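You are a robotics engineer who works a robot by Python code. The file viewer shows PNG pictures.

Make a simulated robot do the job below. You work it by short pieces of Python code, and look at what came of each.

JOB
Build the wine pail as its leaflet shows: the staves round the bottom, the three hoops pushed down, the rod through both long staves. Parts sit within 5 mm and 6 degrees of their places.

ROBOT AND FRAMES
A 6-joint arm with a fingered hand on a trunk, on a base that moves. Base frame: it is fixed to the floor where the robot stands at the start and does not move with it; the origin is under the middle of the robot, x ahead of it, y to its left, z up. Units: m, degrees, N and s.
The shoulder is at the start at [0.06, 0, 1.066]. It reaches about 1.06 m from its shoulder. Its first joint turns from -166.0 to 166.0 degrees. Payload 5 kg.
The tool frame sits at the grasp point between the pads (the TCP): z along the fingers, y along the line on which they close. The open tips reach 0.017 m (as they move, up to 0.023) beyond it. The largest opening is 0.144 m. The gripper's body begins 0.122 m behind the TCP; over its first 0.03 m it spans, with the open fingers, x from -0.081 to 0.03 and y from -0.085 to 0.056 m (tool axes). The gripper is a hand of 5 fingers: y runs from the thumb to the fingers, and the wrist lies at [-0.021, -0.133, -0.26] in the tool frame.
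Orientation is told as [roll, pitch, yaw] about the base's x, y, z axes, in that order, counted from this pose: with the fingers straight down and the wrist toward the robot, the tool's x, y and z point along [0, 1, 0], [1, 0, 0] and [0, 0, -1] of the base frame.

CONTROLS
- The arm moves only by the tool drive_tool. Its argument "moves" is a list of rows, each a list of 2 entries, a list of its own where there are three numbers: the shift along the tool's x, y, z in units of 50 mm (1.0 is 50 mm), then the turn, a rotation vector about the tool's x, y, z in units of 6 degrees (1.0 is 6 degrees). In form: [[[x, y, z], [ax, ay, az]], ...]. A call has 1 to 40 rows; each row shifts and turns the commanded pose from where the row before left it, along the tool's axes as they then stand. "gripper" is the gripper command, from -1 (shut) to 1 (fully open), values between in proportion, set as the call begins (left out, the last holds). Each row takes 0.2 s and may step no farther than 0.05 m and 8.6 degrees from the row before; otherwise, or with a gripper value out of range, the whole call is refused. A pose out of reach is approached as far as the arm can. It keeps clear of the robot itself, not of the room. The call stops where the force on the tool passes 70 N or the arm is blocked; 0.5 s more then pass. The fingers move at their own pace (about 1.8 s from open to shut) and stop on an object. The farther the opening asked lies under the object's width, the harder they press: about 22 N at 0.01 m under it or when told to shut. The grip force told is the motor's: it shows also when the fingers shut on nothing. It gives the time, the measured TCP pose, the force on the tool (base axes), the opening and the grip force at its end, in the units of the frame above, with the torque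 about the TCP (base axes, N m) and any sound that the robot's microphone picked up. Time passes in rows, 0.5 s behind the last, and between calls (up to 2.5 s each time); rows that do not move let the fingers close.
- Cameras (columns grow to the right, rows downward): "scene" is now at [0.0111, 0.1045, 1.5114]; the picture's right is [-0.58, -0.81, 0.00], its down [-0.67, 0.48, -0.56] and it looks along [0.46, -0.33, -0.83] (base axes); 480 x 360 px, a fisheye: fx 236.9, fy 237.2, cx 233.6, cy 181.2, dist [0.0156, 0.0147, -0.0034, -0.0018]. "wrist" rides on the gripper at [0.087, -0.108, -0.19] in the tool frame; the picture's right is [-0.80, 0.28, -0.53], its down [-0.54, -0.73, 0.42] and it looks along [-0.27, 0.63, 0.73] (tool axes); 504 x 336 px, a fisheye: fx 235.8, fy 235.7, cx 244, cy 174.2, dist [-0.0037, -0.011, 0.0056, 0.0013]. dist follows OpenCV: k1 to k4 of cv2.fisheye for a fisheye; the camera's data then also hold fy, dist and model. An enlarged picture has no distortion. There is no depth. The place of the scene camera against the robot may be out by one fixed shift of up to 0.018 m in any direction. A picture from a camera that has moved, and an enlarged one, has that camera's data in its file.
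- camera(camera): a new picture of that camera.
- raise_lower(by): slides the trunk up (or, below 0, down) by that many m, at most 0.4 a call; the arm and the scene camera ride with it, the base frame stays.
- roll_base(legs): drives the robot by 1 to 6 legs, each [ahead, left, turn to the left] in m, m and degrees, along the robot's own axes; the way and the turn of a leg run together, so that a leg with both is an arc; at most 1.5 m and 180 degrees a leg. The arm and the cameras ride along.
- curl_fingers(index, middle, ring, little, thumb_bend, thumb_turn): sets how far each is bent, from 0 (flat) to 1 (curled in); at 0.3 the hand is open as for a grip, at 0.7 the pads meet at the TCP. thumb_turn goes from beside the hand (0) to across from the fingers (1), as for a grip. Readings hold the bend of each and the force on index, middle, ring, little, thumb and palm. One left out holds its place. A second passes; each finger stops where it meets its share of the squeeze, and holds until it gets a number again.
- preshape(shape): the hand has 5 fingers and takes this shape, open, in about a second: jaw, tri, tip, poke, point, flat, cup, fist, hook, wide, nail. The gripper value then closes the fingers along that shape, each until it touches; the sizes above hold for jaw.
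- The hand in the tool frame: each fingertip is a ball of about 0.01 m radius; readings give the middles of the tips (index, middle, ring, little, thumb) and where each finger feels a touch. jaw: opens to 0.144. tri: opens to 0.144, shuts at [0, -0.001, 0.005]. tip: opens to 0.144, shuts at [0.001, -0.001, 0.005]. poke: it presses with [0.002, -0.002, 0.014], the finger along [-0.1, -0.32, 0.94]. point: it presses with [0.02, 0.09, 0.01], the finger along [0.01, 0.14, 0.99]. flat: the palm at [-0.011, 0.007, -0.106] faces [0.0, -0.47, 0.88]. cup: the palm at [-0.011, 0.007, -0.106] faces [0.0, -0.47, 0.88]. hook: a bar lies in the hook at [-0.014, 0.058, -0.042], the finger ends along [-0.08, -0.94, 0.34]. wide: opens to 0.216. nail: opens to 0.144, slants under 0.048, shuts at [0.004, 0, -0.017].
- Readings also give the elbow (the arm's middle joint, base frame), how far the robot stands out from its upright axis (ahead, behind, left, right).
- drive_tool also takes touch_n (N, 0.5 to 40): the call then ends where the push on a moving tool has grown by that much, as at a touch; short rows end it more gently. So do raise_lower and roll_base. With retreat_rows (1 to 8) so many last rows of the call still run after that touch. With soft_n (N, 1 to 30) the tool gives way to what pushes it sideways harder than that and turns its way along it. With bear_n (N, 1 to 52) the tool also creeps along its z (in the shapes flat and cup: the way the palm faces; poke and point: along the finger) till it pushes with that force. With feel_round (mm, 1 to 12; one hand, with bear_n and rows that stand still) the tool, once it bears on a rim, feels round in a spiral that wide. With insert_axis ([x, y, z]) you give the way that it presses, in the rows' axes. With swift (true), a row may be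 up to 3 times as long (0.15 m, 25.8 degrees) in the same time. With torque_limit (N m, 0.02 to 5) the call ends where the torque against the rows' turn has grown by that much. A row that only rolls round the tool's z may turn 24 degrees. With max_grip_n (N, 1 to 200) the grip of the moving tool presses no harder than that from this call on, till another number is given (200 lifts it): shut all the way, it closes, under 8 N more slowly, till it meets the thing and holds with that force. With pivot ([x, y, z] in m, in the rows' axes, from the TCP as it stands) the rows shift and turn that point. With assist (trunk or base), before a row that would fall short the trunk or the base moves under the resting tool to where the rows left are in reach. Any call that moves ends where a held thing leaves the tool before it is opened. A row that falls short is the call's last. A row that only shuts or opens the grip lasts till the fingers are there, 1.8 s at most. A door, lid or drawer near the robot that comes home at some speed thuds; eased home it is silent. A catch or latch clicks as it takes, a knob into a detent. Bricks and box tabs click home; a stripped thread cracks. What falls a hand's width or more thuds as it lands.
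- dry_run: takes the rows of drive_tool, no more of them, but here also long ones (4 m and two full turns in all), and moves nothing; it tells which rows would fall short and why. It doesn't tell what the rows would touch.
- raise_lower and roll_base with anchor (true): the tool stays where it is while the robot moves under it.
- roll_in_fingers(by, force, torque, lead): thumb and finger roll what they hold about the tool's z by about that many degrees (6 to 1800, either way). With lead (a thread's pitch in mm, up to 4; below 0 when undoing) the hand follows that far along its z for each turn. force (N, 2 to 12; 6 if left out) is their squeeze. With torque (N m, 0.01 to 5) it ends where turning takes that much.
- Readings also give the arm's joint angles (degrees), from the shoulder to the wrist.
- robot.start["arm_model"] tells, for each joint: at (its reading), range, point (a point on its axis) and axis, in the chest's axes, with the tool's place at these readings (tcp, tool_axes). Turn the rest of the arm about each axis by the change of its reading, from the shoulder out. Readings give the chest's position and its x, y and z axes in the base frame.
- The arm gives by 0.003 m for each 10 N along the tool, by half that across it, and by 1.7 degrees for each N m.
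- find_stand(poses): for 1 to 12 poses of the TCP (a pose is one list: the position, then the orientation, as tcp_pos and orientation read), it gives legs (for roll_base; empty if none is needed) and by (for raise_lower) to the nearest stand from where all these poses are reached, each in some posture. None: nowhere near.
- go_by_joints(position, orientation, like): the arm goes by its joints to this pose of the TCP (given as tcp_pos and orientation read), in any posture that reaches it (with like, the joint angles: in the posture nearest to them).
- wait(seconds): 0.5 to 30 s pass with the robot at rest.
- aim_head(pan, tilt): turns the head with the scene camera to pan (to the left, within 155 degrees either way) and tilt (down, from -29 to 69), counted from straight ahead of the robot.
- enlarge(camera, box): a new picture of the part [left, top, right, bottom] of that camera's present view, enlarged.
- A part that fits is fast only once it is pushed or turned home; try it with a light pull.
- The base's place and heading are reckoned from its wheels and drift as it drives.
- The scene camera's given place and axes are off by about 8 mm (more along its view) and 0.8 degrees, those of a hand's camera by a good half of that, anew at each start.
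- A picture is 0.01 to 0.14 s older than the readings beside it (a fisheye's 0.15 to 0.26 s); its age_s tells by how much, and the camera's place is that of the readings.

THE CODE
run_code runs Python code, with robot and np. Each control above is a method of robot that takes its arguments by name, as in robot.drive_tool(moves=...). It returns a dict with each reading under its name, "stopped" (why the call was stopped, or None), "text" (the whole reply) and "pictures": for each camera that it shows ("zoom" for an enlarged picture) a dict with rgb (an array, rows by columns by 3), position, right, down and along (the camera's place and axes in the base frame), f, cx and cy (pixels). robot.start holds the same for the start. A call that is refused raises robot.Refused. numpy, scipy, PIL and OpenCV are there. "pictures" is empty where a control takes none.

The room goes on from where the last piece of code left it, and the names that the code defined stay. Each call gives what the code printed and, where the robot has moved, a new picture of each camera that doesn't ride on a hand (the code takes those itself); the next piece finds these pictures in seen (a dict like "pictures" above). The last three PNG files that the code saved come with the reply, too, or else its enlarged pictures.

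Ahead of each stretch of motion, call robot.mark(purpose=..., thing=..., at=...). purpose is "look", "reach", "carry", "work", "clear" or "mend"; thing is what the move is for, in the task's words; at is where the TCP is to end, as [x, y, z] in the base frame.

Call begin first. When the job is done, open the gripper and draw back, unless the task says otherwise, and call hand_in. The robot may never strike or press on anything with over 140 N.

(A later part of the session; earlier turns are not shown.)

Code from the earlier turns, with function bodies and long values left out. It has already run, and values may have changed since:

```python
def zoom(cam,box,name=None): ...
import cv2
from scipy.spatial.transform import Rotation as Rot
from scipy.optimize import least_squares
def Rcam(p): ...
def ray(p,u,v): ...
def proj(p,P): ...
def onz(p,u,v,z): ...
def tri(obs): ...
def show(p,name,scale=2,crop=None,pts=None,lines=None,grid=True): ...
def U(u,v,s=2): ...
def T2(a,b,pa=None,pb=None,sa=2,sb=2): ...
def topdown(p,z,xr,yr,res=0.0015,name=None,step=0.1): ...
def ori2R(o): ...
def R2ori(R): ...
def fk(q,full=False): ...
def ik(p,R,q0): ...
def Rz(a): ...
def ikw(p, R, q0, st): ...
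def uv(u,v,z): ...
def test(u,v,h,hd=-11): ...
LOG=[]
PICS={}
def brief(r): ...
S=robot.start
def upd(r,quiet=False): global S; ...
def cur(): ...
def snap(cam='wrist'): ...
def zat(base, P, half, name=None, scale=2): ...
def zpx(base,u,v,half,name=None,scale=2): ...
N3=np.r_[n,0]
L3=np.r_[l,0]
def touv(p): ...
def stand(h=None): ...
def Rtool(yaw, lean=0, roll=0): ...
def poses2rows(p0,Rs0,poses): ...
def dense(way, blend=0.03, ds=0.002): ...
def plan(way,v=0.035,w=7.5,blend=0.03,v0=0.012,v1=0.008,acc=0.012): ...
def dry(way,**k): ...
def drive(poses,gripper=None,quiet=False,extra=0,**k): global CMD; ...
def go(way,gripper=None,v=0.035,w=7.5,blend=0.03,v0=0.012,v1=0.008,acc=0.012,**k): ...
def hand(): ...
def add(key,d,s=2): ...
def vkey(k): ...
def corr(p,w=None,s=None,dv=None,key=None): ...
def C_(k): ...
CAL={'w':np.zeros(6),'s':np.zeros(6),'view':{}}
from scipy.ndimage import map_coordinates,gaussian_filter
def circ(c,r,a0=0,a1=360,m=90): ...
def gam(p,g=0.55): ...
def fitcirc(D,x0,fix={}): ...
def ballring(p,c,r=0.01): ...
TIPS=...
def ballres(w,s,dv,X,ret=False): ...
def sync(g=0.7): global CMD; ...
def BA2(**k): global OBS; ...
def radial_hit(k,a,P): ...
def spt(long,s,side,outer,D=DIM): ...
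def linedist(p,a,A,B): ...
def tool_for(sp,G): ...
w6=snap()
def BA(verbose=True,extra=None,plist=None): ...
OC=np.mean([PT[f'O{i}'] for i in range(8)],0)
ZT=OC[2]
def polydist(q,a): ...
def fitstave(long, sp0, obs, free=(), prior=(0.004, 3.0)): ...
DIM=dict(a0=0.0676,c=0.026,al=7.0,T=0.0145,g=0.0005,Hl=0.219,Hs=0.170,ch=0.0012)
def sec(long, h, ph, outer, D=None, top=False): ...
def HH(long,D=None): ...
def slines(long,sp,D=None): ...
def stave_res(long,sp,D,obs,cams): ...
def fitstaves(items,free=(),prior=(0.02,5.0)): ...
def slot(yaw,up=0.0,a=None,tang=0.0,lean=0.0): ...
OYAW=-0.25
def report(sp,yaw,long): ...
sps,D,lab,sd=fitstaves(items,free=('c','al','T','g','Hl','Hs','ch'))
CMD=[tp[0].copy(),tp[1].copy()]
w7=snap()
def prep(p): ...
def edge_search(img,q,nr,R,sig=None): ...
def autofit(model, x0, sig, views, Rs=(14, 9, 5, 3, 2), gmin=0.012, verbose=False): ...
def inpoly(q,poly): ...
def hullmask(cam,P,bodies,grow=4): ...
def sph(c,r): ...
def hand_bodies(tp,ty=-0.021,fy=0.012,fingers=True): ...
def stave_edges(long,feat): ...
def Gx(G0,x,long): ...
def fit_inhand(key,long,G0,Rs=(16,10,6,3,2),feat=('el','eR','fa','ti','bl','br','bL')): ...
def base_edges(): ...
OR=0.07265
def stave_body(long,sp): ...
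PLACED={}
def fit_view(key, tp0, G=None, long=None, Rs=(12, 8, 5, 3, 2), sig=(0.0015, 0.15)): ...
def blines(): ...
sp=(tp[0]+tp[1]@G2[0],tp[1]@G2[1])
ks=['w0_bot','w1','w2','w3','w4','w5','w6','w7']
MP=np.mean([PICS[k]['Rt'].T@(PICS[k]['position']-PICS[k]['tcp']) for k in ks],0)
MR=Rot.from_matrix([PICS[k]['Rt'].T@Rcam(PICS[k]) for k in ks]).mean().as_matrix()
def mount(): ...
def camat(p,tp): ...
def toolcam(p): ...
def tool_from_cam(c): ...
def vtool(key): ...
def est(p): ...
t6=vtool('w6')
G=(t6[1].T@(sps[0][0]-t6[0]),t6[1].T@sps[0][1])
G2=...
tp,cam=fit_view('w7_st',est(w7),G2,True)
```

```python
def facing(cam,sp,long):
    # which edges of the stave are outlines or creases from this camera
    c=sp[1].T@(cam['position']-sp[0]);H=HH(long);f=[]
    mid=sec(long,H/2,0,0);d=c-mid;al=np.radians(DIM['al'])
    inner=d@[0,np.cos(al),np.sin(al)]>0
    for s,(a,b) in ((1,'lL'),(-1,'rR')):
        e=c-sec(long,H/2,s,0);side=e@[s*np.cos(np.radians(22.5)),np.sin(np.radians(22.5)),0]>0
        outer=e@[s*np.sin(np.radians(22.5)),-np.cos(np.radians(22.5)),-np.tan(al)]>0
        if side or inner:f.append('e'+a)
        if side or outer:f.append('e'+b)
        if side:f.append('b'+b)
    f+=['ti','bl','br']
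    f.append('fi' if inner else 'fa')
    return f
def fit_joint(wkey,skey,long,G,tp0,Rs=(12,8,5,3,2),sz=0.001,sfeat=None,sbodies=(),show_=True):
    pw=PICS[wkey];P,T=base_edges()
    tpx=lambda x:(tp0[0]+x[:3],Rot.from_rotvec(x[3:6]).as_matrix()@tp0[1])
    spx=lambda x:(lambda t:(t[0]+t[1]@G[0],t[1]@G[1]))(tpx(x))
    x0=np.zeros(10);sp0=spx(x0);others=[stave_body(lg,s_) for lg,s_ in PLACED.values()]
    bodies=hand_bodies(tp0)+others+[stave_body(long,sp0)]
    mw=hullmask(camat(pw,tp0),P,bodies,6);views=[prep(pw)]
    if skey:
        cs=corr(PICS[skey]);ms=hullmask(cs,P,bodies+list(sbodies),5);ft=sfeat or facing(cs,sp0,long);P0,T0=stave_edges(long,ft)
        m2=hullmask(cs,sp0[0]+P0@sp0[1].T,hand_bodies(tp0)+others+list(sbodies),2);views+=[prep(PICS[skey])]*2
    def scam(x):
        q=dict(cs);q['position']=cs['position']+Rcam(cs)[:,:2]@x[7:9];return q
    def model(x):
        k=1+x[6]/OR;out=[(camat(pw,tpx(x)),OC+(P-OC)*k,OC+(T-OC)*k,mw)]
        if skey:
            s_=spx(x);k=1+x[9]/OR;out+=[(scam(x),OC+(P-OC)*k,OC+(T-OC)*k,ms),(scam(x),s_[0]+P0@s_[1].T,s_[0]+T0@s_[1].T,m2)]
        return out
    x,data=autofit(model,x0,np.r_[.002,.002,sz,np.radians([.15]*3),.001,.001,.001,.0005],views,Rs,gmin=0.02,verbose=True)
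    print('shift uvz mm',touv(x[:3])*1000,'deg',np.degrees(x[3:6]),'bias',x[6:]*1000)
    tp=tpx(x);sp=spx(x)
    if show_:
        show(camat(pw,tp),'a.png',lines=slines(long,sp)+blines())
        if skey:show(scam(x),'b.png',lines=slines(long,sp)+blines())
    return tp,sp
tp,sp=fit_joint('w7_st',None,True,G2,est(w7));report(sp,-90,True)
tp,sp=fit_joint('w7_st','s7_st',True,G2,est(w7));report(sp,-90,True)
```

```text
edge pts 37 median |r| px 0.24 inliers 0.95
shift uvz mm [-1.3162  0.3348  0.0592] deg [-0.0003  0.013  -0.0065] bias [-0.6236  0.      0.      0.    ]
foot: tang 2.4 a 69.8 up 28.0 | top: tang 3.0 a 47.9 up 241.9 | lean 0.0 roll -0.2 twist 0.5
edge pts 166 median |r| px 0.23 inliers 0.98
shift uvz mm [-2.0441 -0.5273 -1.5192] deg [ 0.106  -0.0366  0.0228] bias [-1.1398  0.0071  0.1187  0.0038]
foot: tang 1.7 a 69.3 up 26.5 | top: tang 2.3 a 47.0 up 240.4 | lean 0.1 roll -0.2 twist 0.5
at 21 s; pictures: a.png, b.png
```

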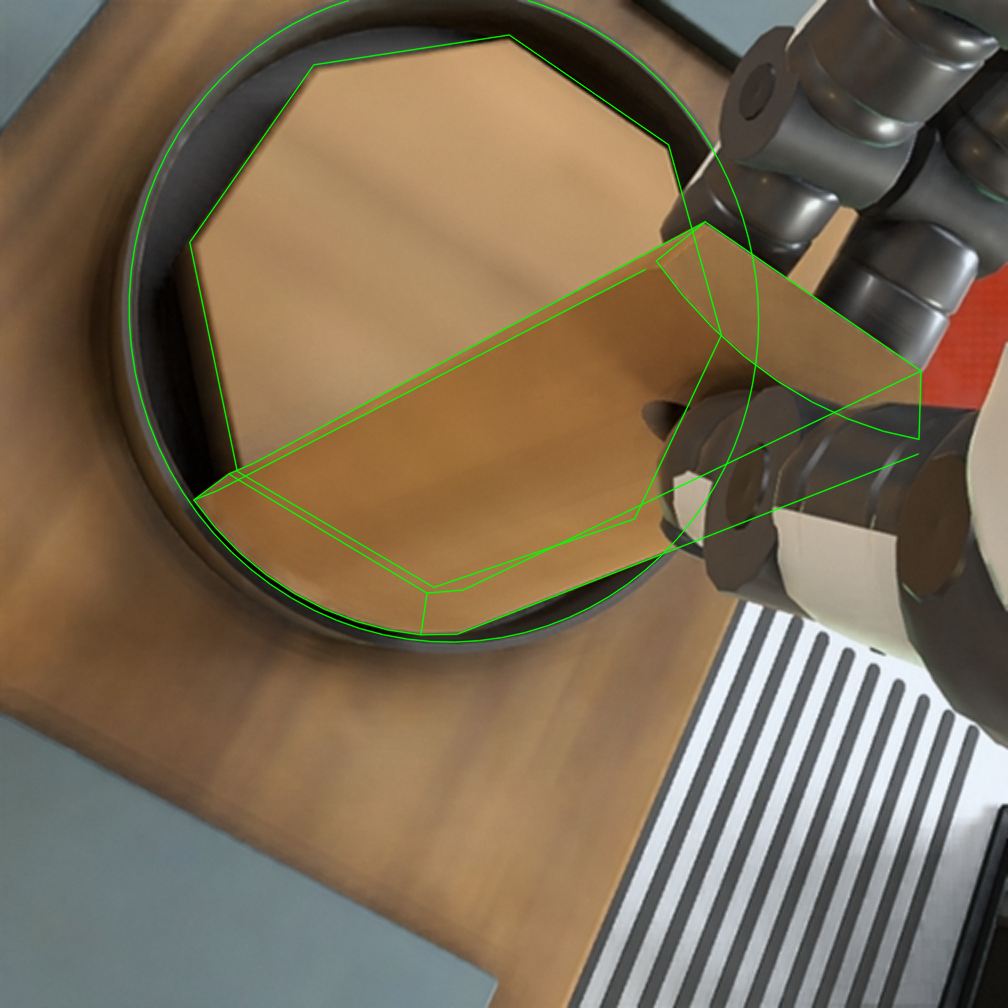

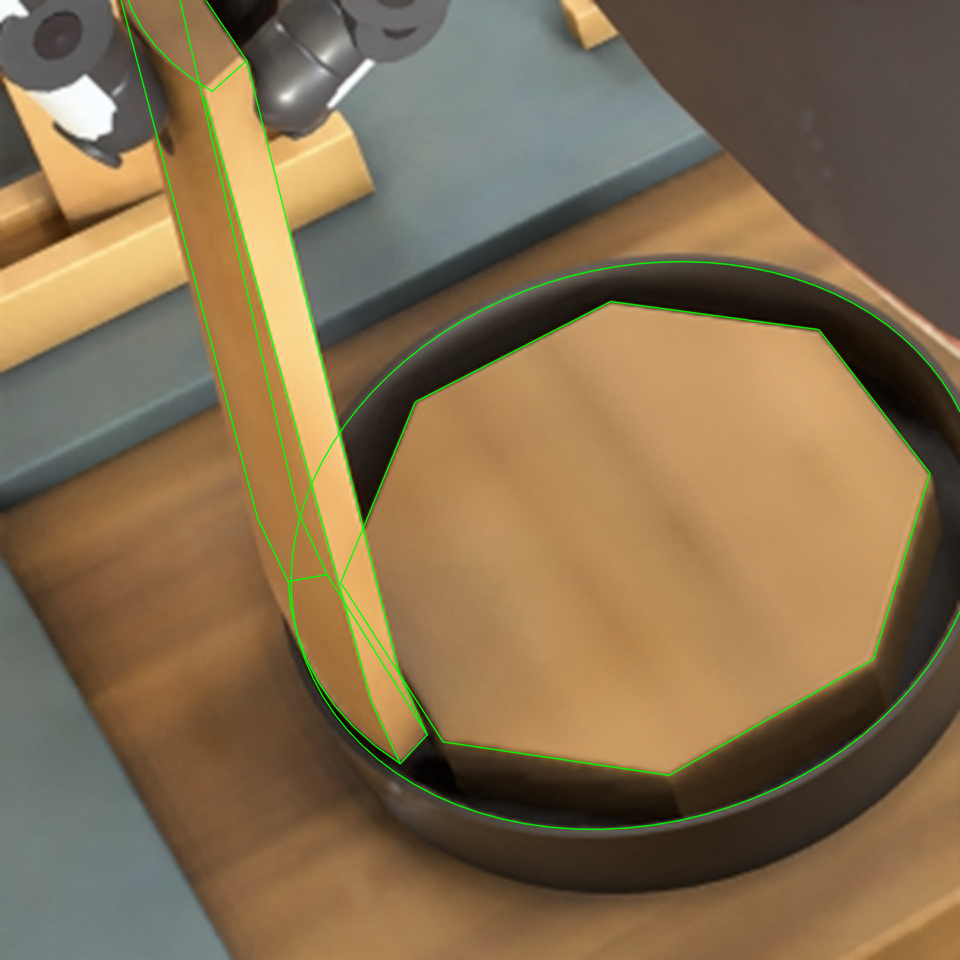

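```python
G=G2;tp=(tp[0]+0.3*(est(w7)[0]-tp[0]),tp[1]);CMD=[*tp]
poses=[tool_for(slot(-90,up=u_,a=a_),G) for u_,a_ in [(0.0255,.0686),(0.022,.0686),(0.018,.0685),(0.013,.0683),(0.008,.0681),(0.004,.068),(0.001,.0679),(-0.001,.0679),(-0.003,.0679)]]
r=drive(poses,touch_n=4);hand()
def look(tag,long=True,sc=(178,172,45)):
    w=snap();PICS['w'+tag]=w;s=snap('scene');PICS['s'+tag]=s
    PICS['w'+tag+'_st']=zat(w,cur()[0]+cur()[1][:,2]*(0.07 if long else 0.06),66)
    PICS['s'+tag+'_st']=zpx(s,*sc)
    return w
w8=look('8')
G3=fit_inhand('w8_st',True,G,feat=('el','eR','ti','bl','br'));print(G3[0]-G[0],np.degrees(Rot.from_matrix(G[1].T@G3[1]).as_rotvec()))
tp,sp=fit_joint('w8_st',None,True,G3,est(w8));report(sp,-90,True);show(PICS['s8_st'],'b.png')
```

```text
{'stopped': "stopped in row 9: the force on the tool changed by as much as was asked; the commanded pose now lies on the row's line, as far along as the tool got", 'clock': 23.4, 'tcp_pos': [0.5968, -0.3177, 1.0327], 'orientation': [1.7, 7.6, -97.7], 'contact_force': [1.3, -0.3, 0.4], 'wrist_torque': [0.01, 0.0, -0.03], 'gripper_width': 0.0085, 'finger_force': 13.7, 'joint angles': [-16.4, 1.9, 0.0, 116.5, -54.8, 83.0, 92.3], 'chest position': [0.095, -0.2405, 1.1166]}
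   touch : [[0.013, 0.0041, 0.006], [-0.013, 0.0023, 0.0051], None, None, [0.0003, -0.0115, 0.0048]]
   joints allow a turn about the tool's z of : [140.0, -60.0]
   stopped in row 9 : the force on the tool changed by as much as was asked; the commanded pose now lies on the row's line, as far along as the tool got
rows 9 uvz [ 0.6471 -0.1957  1.0327] err mm [0. 0. 0.] deg [0. 0. 0.]
{'shape': 'tri', 'bend': [0.69, 0.7, 1.0, 1.0, 0.65, 1.0], 'finger forces': [5.7, 9.1, 0.1, 0.0, 14.5, 0.0], 'fingertips': [[0.0115, 0.012, 0.0055], [-0.0128, 0.0103, 0.0049], [-0.0363, -0.0052, -0.093], [-0.0534, -0.0076, -0.1007], [0.0004, -0.021, 0.0037]], 'gripper_width': 0.0085, 'finger_force': 13.7}
edge pts 59 median |r| px 0.13 inliers 0.97
[-0.0012  0.0018 -0.0011] [-0.6661 -0.2699  0.3054]
edge pts 33 median |r| px 0.13 inliers 1.00
shift uvz mm [-0.3978  0.1177  0.0635] deg [-0.0018  0.0101 -0.0061] bias [-0.4633  0.      0.      0.    ]
foot: tang 0.7 a 68.1 up 0.6 | top: tang -0.3 a 48.8 up 214.8 | lean -0.7 roll 0.2 twist 0.4
at 23 s; pictures: scene, a.png, b.png
```

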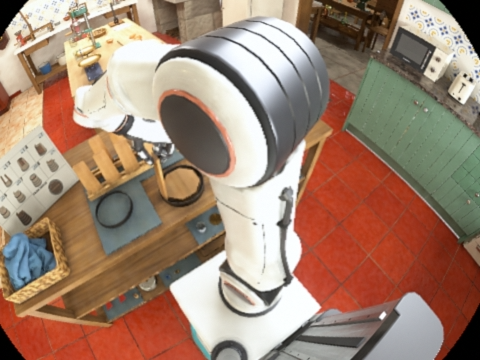

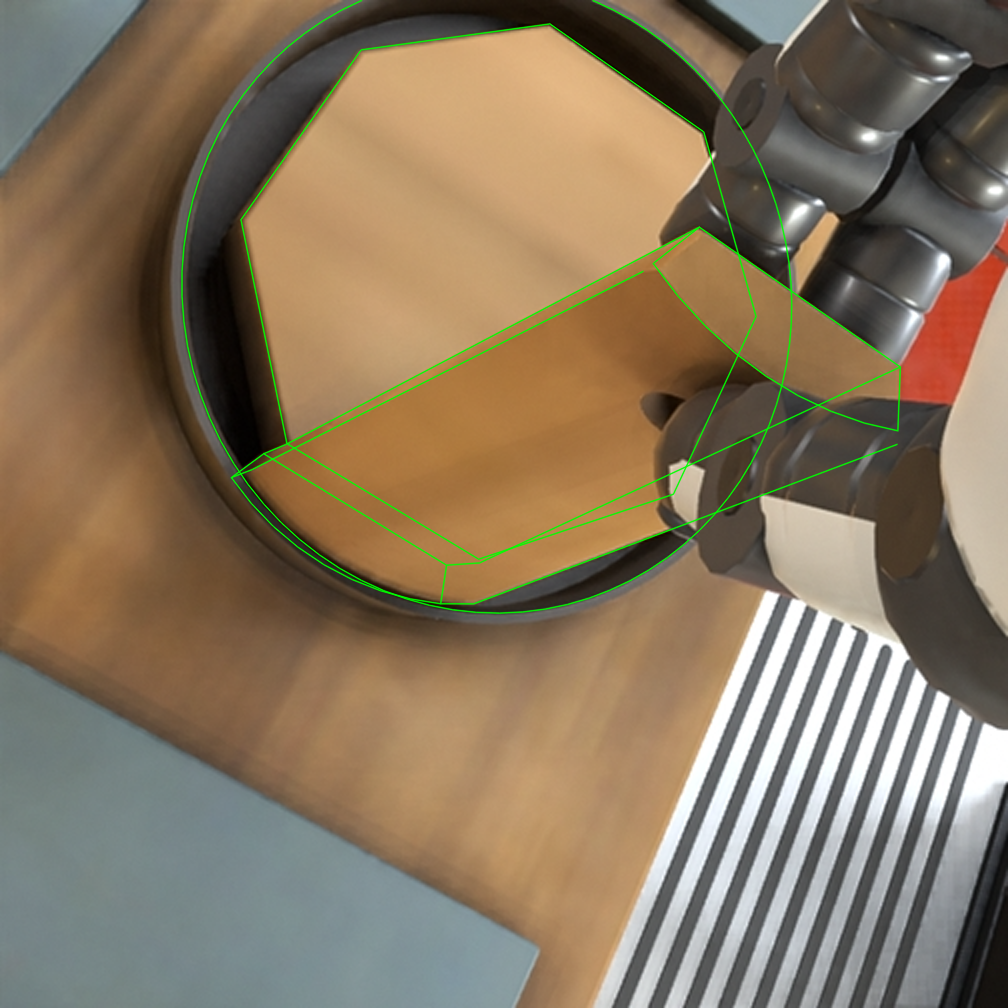

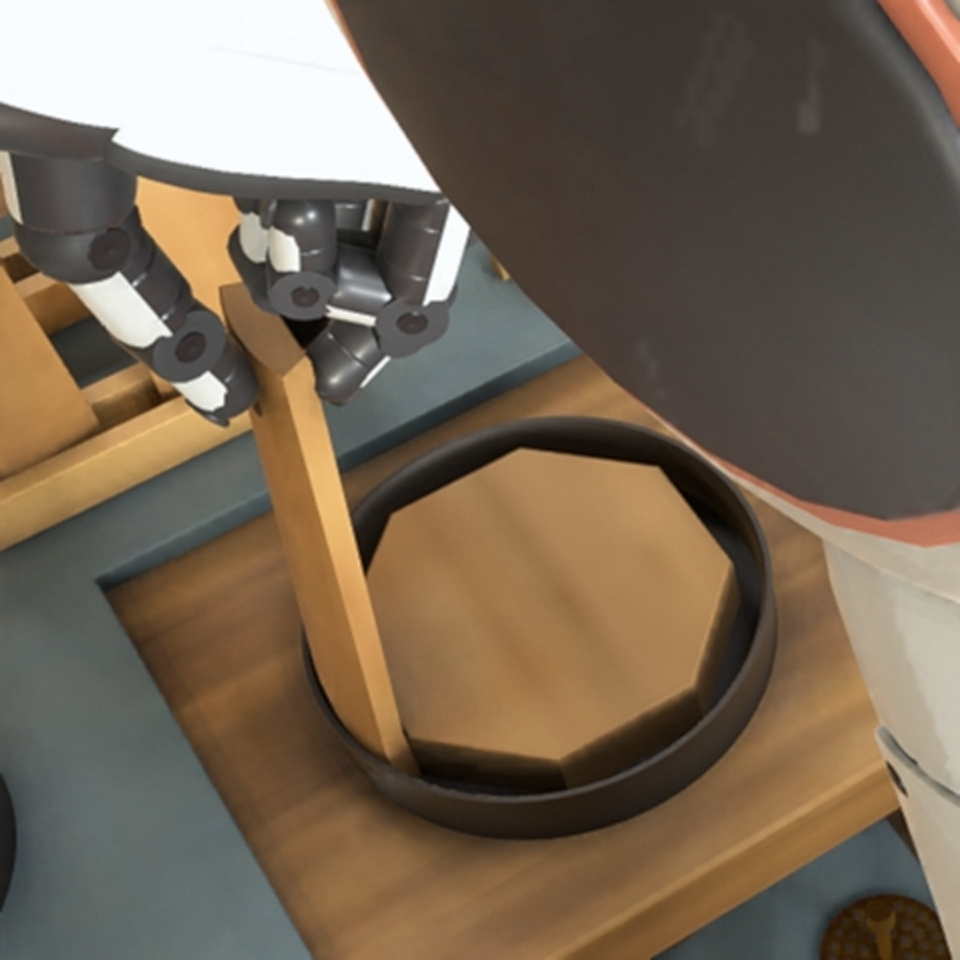

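```python
PLACED[-90]=(True,sp)
CMD=[*est(w8)]
robot.mark(purpose='clear',thing='long stave',at=list(map(float,CMD[0]+[0,0,0.05])))
r=drive([],gripper=-0.47,extra=2);hand()
Rg=Rtool(0,7.0)
def grip_at(topmid,dx=0.0,depth=0.008):return topmid+Rg@[dx,-0.0032,depth]
pg=grip_at(uv(0.9506,-0.1158,1.048))
robot.mark(purpose='reach',thing='long stave',at=list(map(float,pg)))
p0,R0_=CMD
r=go([(p0+[0,0,0.055],R0_),(uv(.80,-.155,1.105),Rtool(-40,7)),(pg-Rg[:,2]*0.05,Rg),(pg-Rg[:,2]*0.03,Rg)],blend=0.02,v0=0.008,acc=0.01,extra=1)
w9=snap();PICS['w9']=w9;s9=snap('scene');PICS['s9']=s9
PICS['w9_g']=zat(w9,pg+Rg[:,2]*0.05,62)
def rackpose(top,long):
    R=Rtool(0);return top-R@sec(long,HH(long),0,0),R
spr=rackpose(uv(0.9506,-0.1158,1.048),True)
show(camat(PICS['w9_g'],est(w9)),'a.png',lines=slines(True,spr));show(w9,'b.png')
PICS['s9_st']=zpx(s9,178,172,45,'c.png')
```

```text
{'stopped': None, 'clock': 25.2, 'tcp_pos': [0.5968, -0.3176, 1.033], 'orientation': [1.8, 7.7, -97.7], 'contact_force': [-0.1, -0.2, 0.8], 'wrist_torque': [0.01, 0.01, -0.03], 'gripper_width': 0.0376, 'finger_force': 0.1, 'joint angles': [-16.4, 1.8, 0.0, 116.6, -54.8, 83.0, 92.3], 'chest position': [0.095, -0.2405, 1.1166]}
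   mean force : [-0.04, -0.12, 0.04]
   joints allow a turn about the tool's z of : [140.0, -60.0]
rows 2 uvz [ 0.6471 -0.1956  1.033 ] err mm [-1.3867 -0.0049  0.3357] deg [ 0.0938 -0.0957 -0.0221]
{'shape': 'tri', 'bend': [0.59, 0.6, 0.95, 0.96, 0.59, 1.0], 'finger forces': [0.1, 0.1, 0.0, 0.0, 0.1, 0.0], 'fingertips': [[0.0124, 0.028, 0.0061], [-0.0118, 0.0292, 0.0049], [-0.0361, -0.0106, -0.0793], [-0.0525, -0.0103, -0.088], [0.0002, -0.0312, 0.0038]], 'gripper_width': 0.0376, 'finger_force': 0.1}
{'stopped': None, 'clock': 29.1, 'tcp_pos': [0.9076, -0.2972, 1.07], 'orientation': [-0.2, 7.5, -10.7], 'contact_force': [0.2, 0.1, 0.5], 'wrist_torque': [0.0, 0.0, 0.0], 'gripper_width': 0.0376, 'finger_force': 0.0, 'joint angles': [-7.5, 36.9, 0.0, 62.8, -20.5, 59.6, -7.3], 'chest position': [0.0963, -0.2417, 1.1176]}
   joints allow a turn about the tool's z of : [60.0, -60.0]
rows 18 uvz [ 0.948  -0.1153  1.07  ] err mm [-1.918   0.9376 -0.226 ] deg [-0.0998  0.5286  0.5252]
at 29 s; pictures: scene, a.png, b.png, c.png
```

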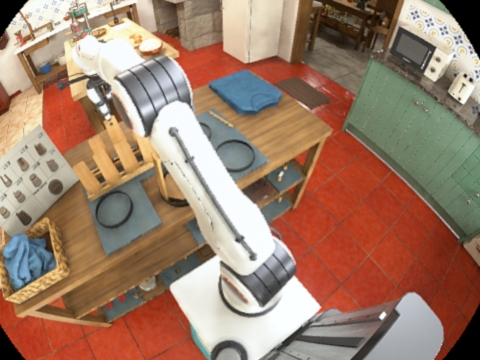

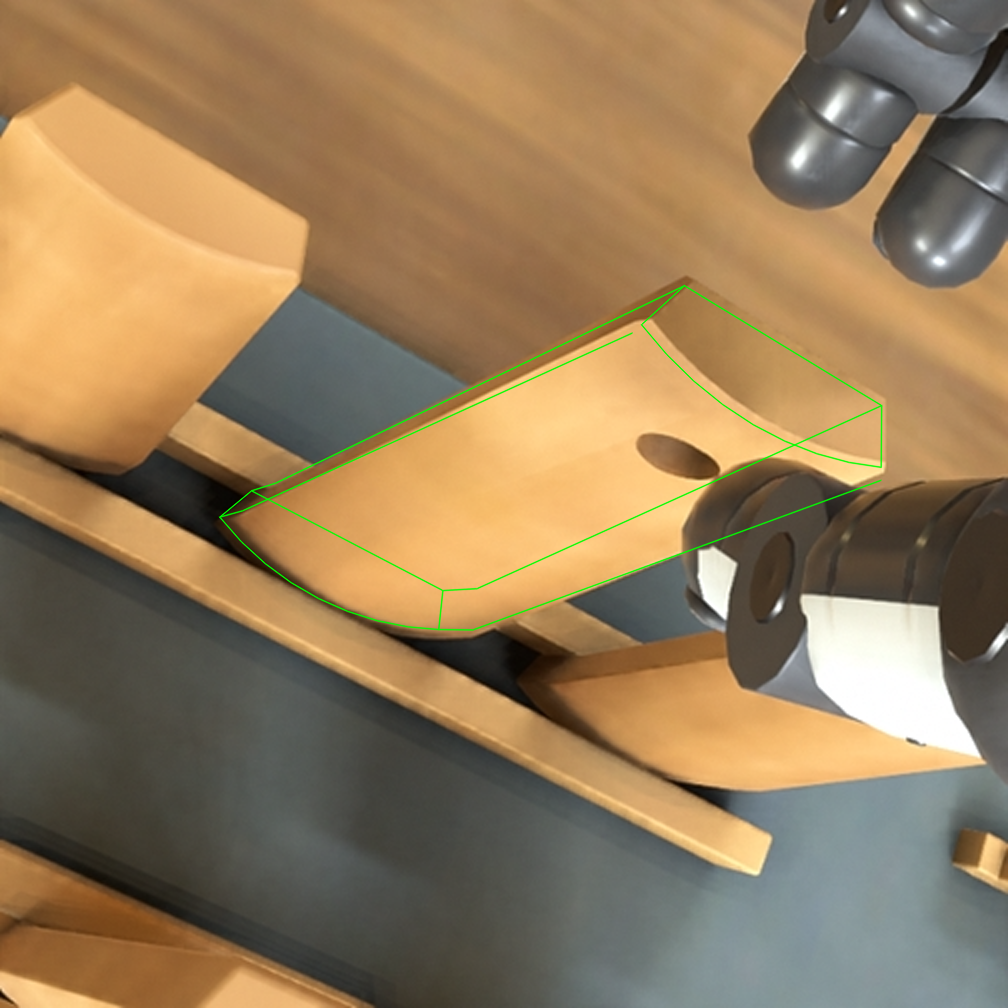

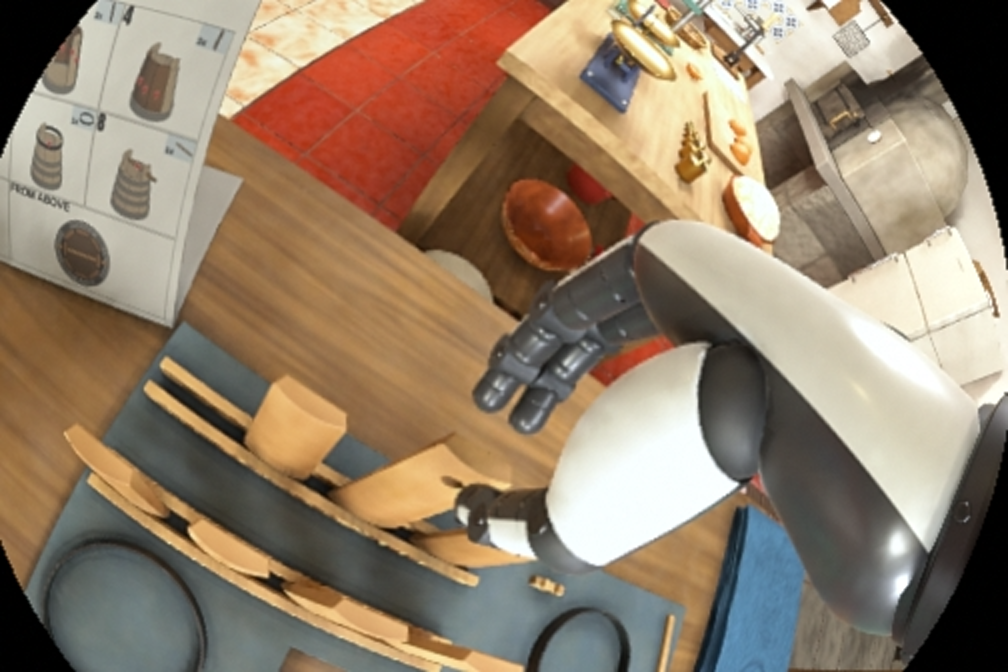

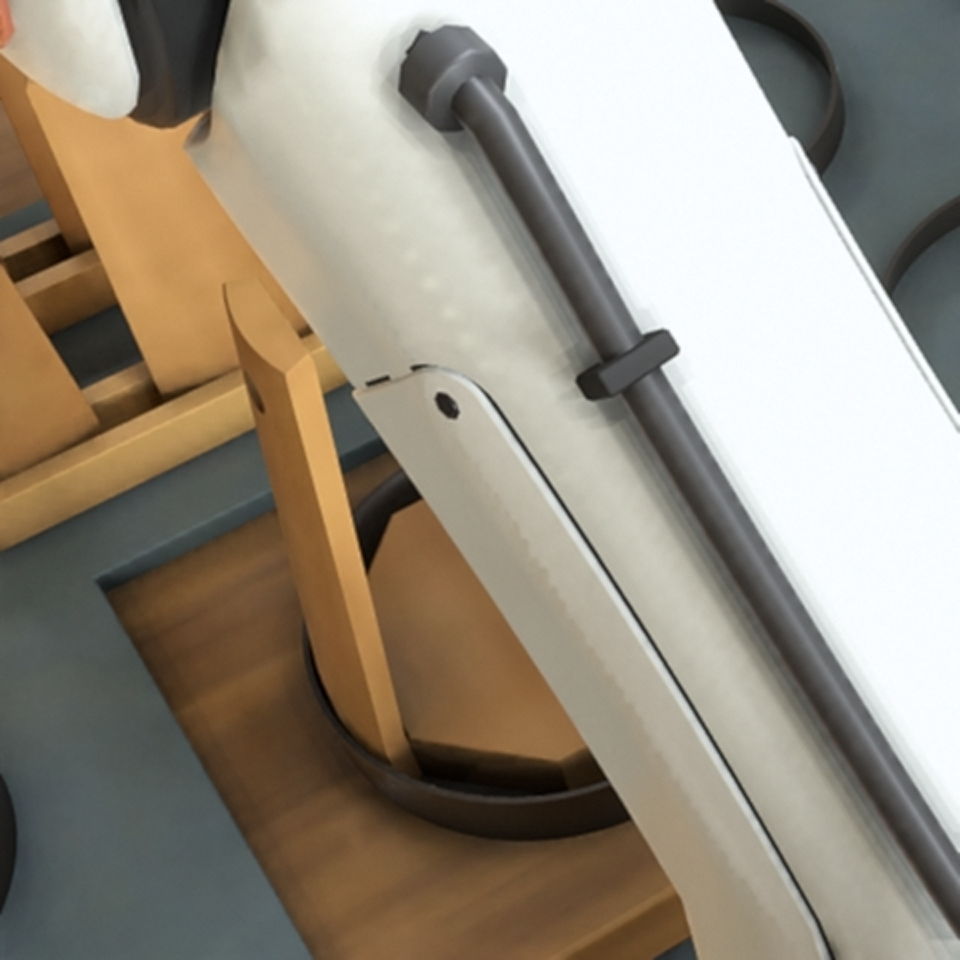

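```python
def sync2(w,g=0.6):
    global CMD
    p,R=est(w)
    CMD=[CMD[0]+g*(p-CMD[0]),Rot.from_rotvec(0.85*Rot.from_matrix(R@CMD[1].T).as_rotvec()).as_matrix()@CMD[1]]
def fit_world(cam,long,sp0,feat=None,bodies=(),Rs=(14,9,5,3,2),sig=None):
    ft=feat or facing(cam,sp0,long);P0,T0=stave_edges(long,ft)
    m=hullmask(cam,sp0[0]+P0@sp0[1].T,list(bodies),2)
    def model(x):
        g=Gx(sp0,x,long);return [(cam,g[0]+P0@g[1].T,g[0]+T0@g[1].T,m)]
    x,data=autofit(model,np.zeros(6),np.r_[.003,.003,.0005,np.radians([1,0.5,1.5])] if sig is None else sig,[prep(cam)],Rs,verbose=True)
    return Gx(sp0,x,long)
def topof(sp,long):return sp[0]+sp[1]@sec(long,HH(long),0,0)
PICS['w9_B2']=zat(w9,uv(.935,-.028,.95),42)
c=camat(PICS['w9_B2'],est(w9));spB2=fit_world(c,False,rackpose(uv(.944,-.028,1.000),False),feat=('ti','bl','br','eR','ta'))
print('B2',touv(topof(spB2,False)));show(c,'c.png',lines=slines(False,spB2))
sync2(w9)
pg=grip_at(uv(0.9512,-0.1158,1.048))
r=go([(pg,Rg)],v=0.014,v0=0.008,v1=0.005,acc=0.006,quiet=True)
r=drive([],gripper=-1,extra=2,max_grip_n=14);hand()
Gl=(np.array([0.0,0.0032,-0.008])-Rot.from_euler('x',-7,degrees=True).as_matrix()@sec(True,HH(True),0,0),Rot.from_euler('x',-7,degrees=True).as_matrix())
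print(Gl[0],G[0])
hov=tool_for(slot(90,up=0.034,a=.0685),Gl);p0=CMD[0]
way=[(p0+[0,0,0.04],Rg),(uv(.915,-.125,1.20),Rtool(0,7)),(uv(.895,-.14,1.255),Rtool(5,7)),(uv(.78,-.25,1.25),Rtool(45,7)),(hov[0]+[0,0,0.07]-L3*0.008,hov[1]),hov]
poses=plan([tuple(CMD)]+way,v=0.035,blend=0.025,v0=0.006,acc=0.008,v1=0.005)
print(len(poses),robot.dry_run(moves=poses2rows(*CMD,poses))['text'])
```

```text
edge pts 56 median |r| px 0.23 inliers 1.00
B2 [ 0.9461 -0.0287  0.9975]
{'stopped': None, 'clock': 32.0, 'tcp_pos': [0.9052, -0.296, 1.0386], 'orientation': [0.1, 7.0, -11.5], 'contact_force': [-0.5, 0.0, 0.3], 'wrist_torque': [0.01, -0.02, -0.05], 'gripper_width': 0.0095, 'finger_force': 13.9, 'joint angles': [-7.5, 36.9, 0.0, 67.2, -19.1, 53.9, -4.4], 'chest position': [0.0963, -0.2416, 1.1176]}
   mean force : [0.03, 0.01, 0.34]
   touch : [[0.0127, 0.0053, 0.006], [-0.013, 0.0062, 0.0052], None, None, [-0.0011, -0.0091, 0.004]]
   joints allow a turn about the tool's z of : [60.0, -60.0]
rows 2 uvz [ 0.9455 -0.1145  1.0386] err mm [-1.3202  1.544  -1.8496] deg [ 0.0973 -0.0195 -0.3122]
{'shape': 'tri', 'bend': [0.68, 0.68, 0.98, 0.99, 0.67, 1.0], 'finger forces': [7.1, 5.2, 0.0, 0.1, 12.3, 0.0], 'fingertips': [[0.0123, 0.0133, 0.0069], [-0.0134, 0.0145, 0.005], [-0.0346, -0.0101, -0.0842], [-0.0513, -0.0111, -0.0934], [0.0, -0.0176, 0.0044]], 'gripper_width': 0.0095, 'finger_force': 13.9}
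[0.     0.0076 0.207 ] [0.0011 0.009  0.2074]
24 every row is in reach
fingertips at the last pose, as now bent (base frame): [[0.571, -0.402, 1.057], [0.597, -0.406, 1.058], [0.616, -0.423, 1.149], [0.631, -0.426, 1.158], [0.578, -0.434, 1.062]]
at 32 s; pictures: scene, c.png
```

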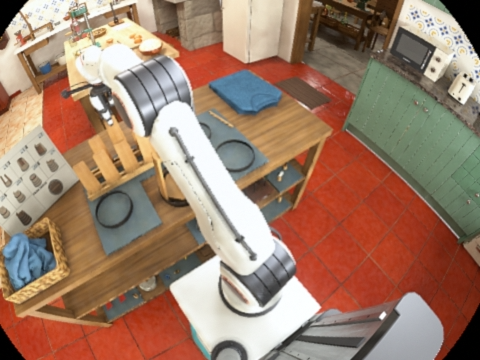

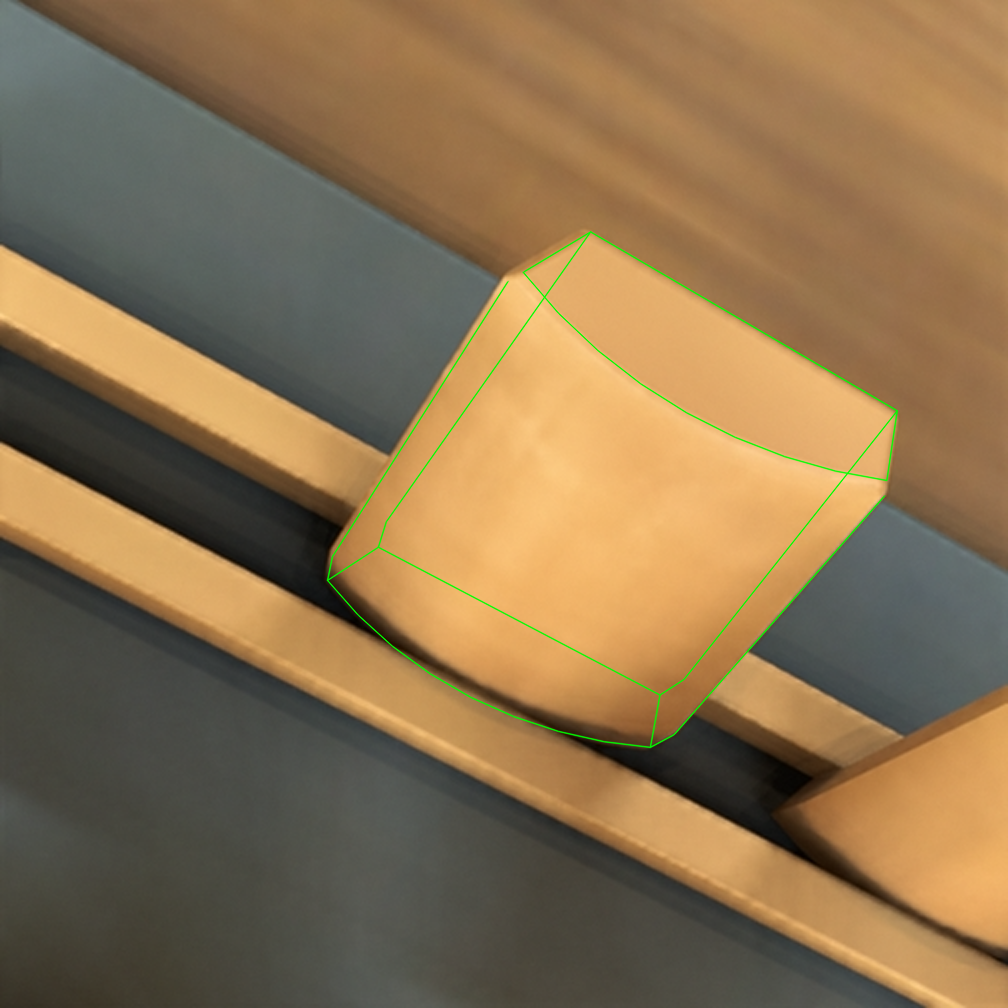

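```python
robot.mark(purpose='carry',thing='long stave',at=list(map(float,tool_for(slot(90),Gl)[0])))
r=drive(poses,extra=1);hand()
w10=look('10')
G=fit_inhand('w10_st',True,Gl,Rs=(24,16,10,6,3,2));print(G[0]*1000,np.degrees(Rot.from_matrix(G[1]).as_rotvec()))
tp,sp=fit_joint('w10_st',None,True,G,est(w10),Rs=(16,12,8,5,3,2));report(sp,90,True);show(PICS['s10_st'],'b.png');show(w10,'c.png')
```

```text
{'stopped': None, 'clock': 37.1, 'tcp_pos': [0.5808, -0.4197, 1.0638], 'orientation': [0.1, 7.0, 78.4], 'contact_force': [0.4, -0.1, -1.9], 'wrist_torque': [0.0, 0.01, 0.0], 'gripper_width': 0.0079, 'finger_force': 14.0, 'joint angles': [20.4, 11.6, 0.0, 100.3, -1.0, 96.7, -147.4], 'chest position': [0.0929, -0.2419, 1.1174]}
   touch : [[0.012, 0.0055, 0.0064], [-0.0122, 0.0064, 0.0049], None, None, [0.0005, -0.0091, 0.0047]]
   joints allow a turn about the tool's z of : [80.0, -20.0]
rows 25 uvz [ 0.6513 -0.2989  1.0638] err mm [-0.9723 -1.4954 -2.939 ] deg [ 0.0198  0.0973 -0.1622]
{'shape': 'tri', 'bend': [0.68, 0.68, 1.0, 1.0, 0.67, 1.0], 'finger forces': [7.1, 5.7, 0.0, 0.0, 12.5, 0.0], 'fingertips': [[0.0116, 0.0132, 0.0057], [-0.0112, 0.0134, 0.0044], [-0.0359, -0.0066, -0.0934], [-0.0524, -0.0069, -0.0994], [0.0, -0.0176, 0.0044]], 'gripper_width': 0.0079, 'finger_force': 14.0}
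edge pts 79 median |r| px 0.17 inliers 0.97
[ -1.2282   2.6732 204.6855] [-5.1882 -0.2916 -1.4745]
edge pts 30 median |r| px 0.18 inliers 0.97
shift uvz mm [0.7143 1.2166 0.1241] deg [ 0.0134 -0.0198  0.01  ] bias [-0.2409  0.      0.      0.    ]
foot: tang -1.8 a 73.5 up 34.4 | top: tang -0.6 a 44.9 up 247.6 | lean 1.8 roll -0.2 twist -1.3
at 37 s; pictures: scene, a.png, b.png, c.png
```

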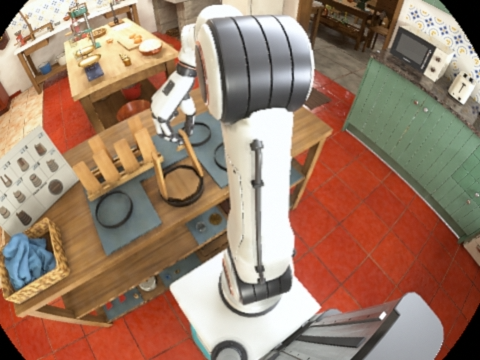

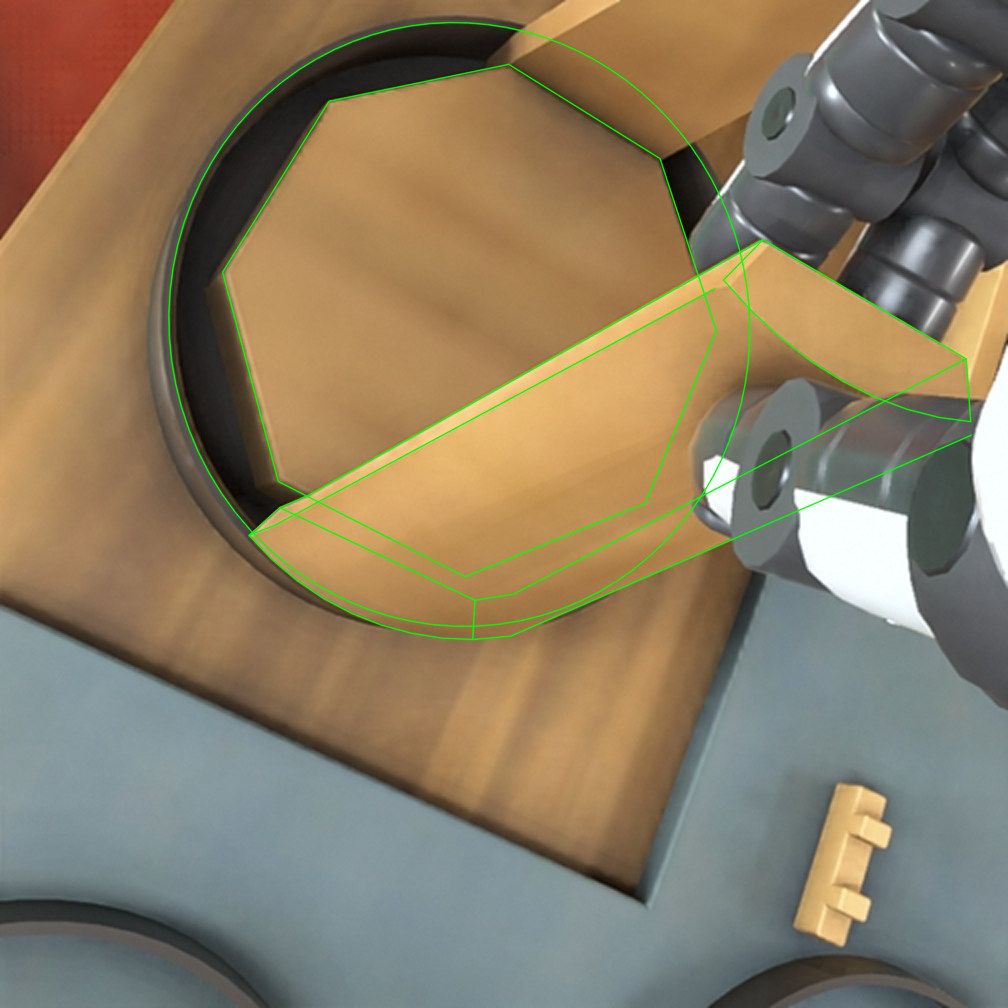

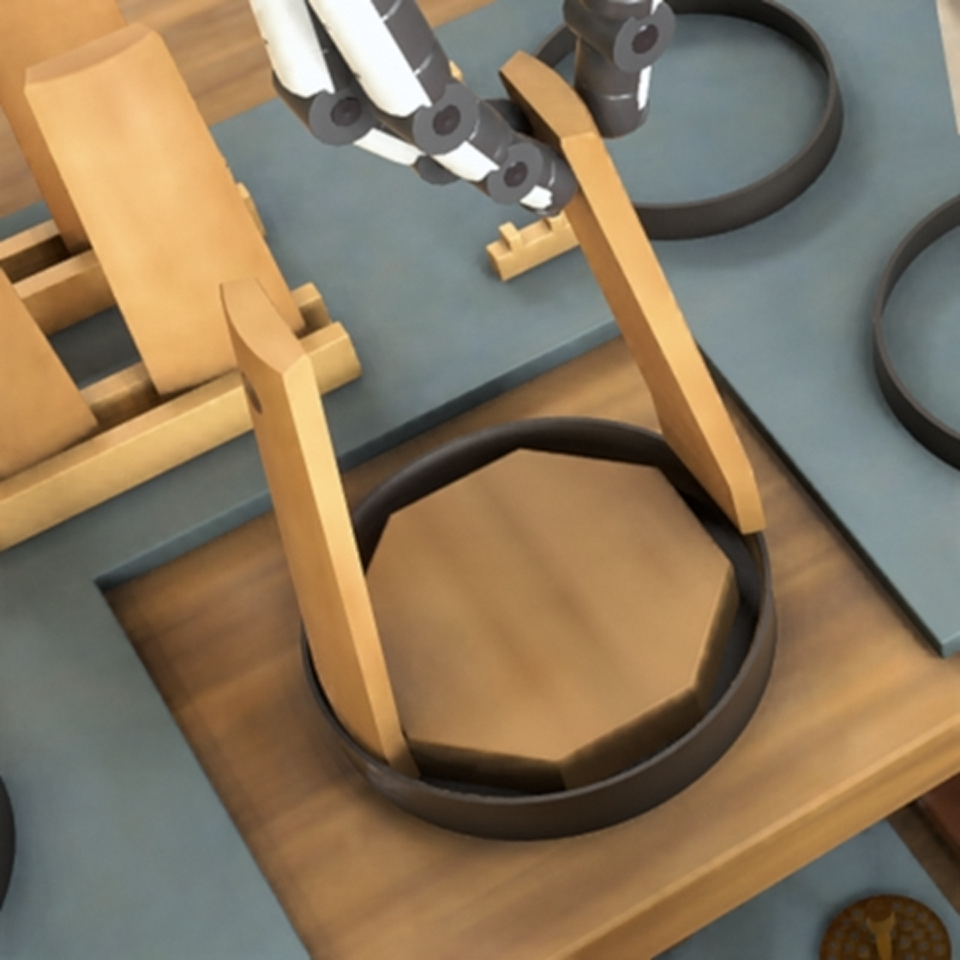

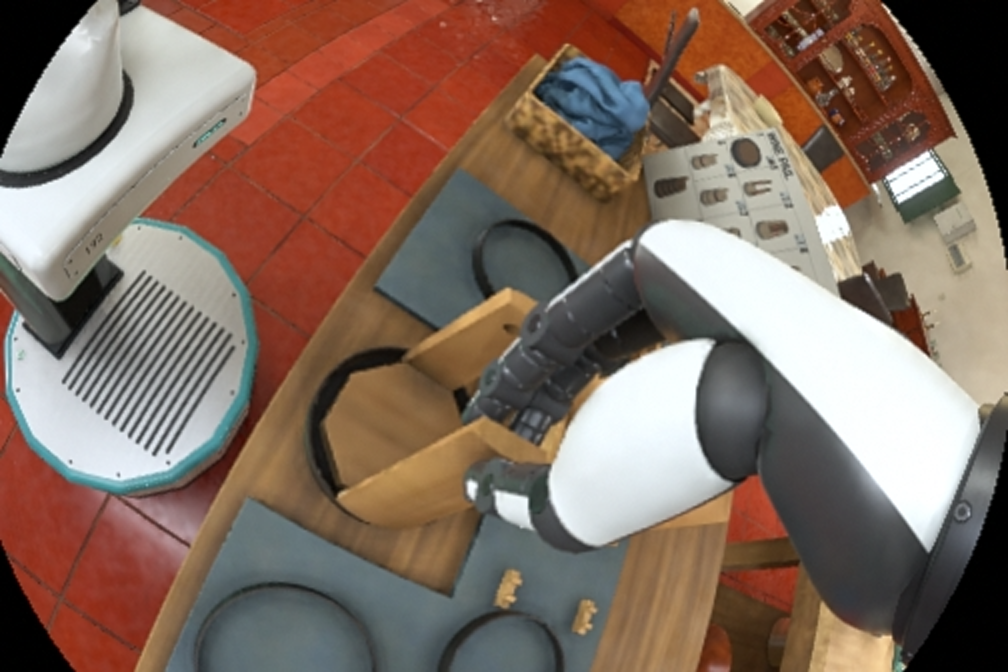

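```python
tp,sp=fit_joint('w10_st','s10_st',True,G,est(w10),Rs=(16,12,8,5,3,2));report(sp,90,True)
cs=corr(PICS['s10_st'])
sp1=fit_world(cs,True,PLACED[-90][1],feat=('er','eR','ti','bl','br'),Rs=(6,4,3,2),sig=np.r_[.001,.003,.0003,np.radians([1,0.5,1])]);report(sp1,-90,True)
PICS['s10_hand']=zpx(PICS['s10'],178,115,40,'c.png')
PICS['w10_h']=zpx(w10,180,290,70);TP10=tp;TIPS['s10']=np.array(S['fingertips'])
```

```text
edge pts 171 median |r| px 0.26 inliers 0.95
shift uvz mm [ 0.9465  1.4909 -0.18  ] deg [0.001  0.0412 0.02  ] bias [-0.2881  0.5861  0.3819 -0.0321]
foot: tang -1.8 a 73.3 up 34.1 | top: tang -0.8 a 44.6 up 247.2 | lean 1.8 roll -0.1 twist -1.3
edge pts 73 median |r| px 0.25 inliers 1.00
foot: tang -5.0 a 70.5 up 1.0 | top: tang 0.1 a 47.2 up 214.7 | lean 0.4 roll -1.2 twist -1.5
at 37 s; pictures: a.png, b.png, c.png
```

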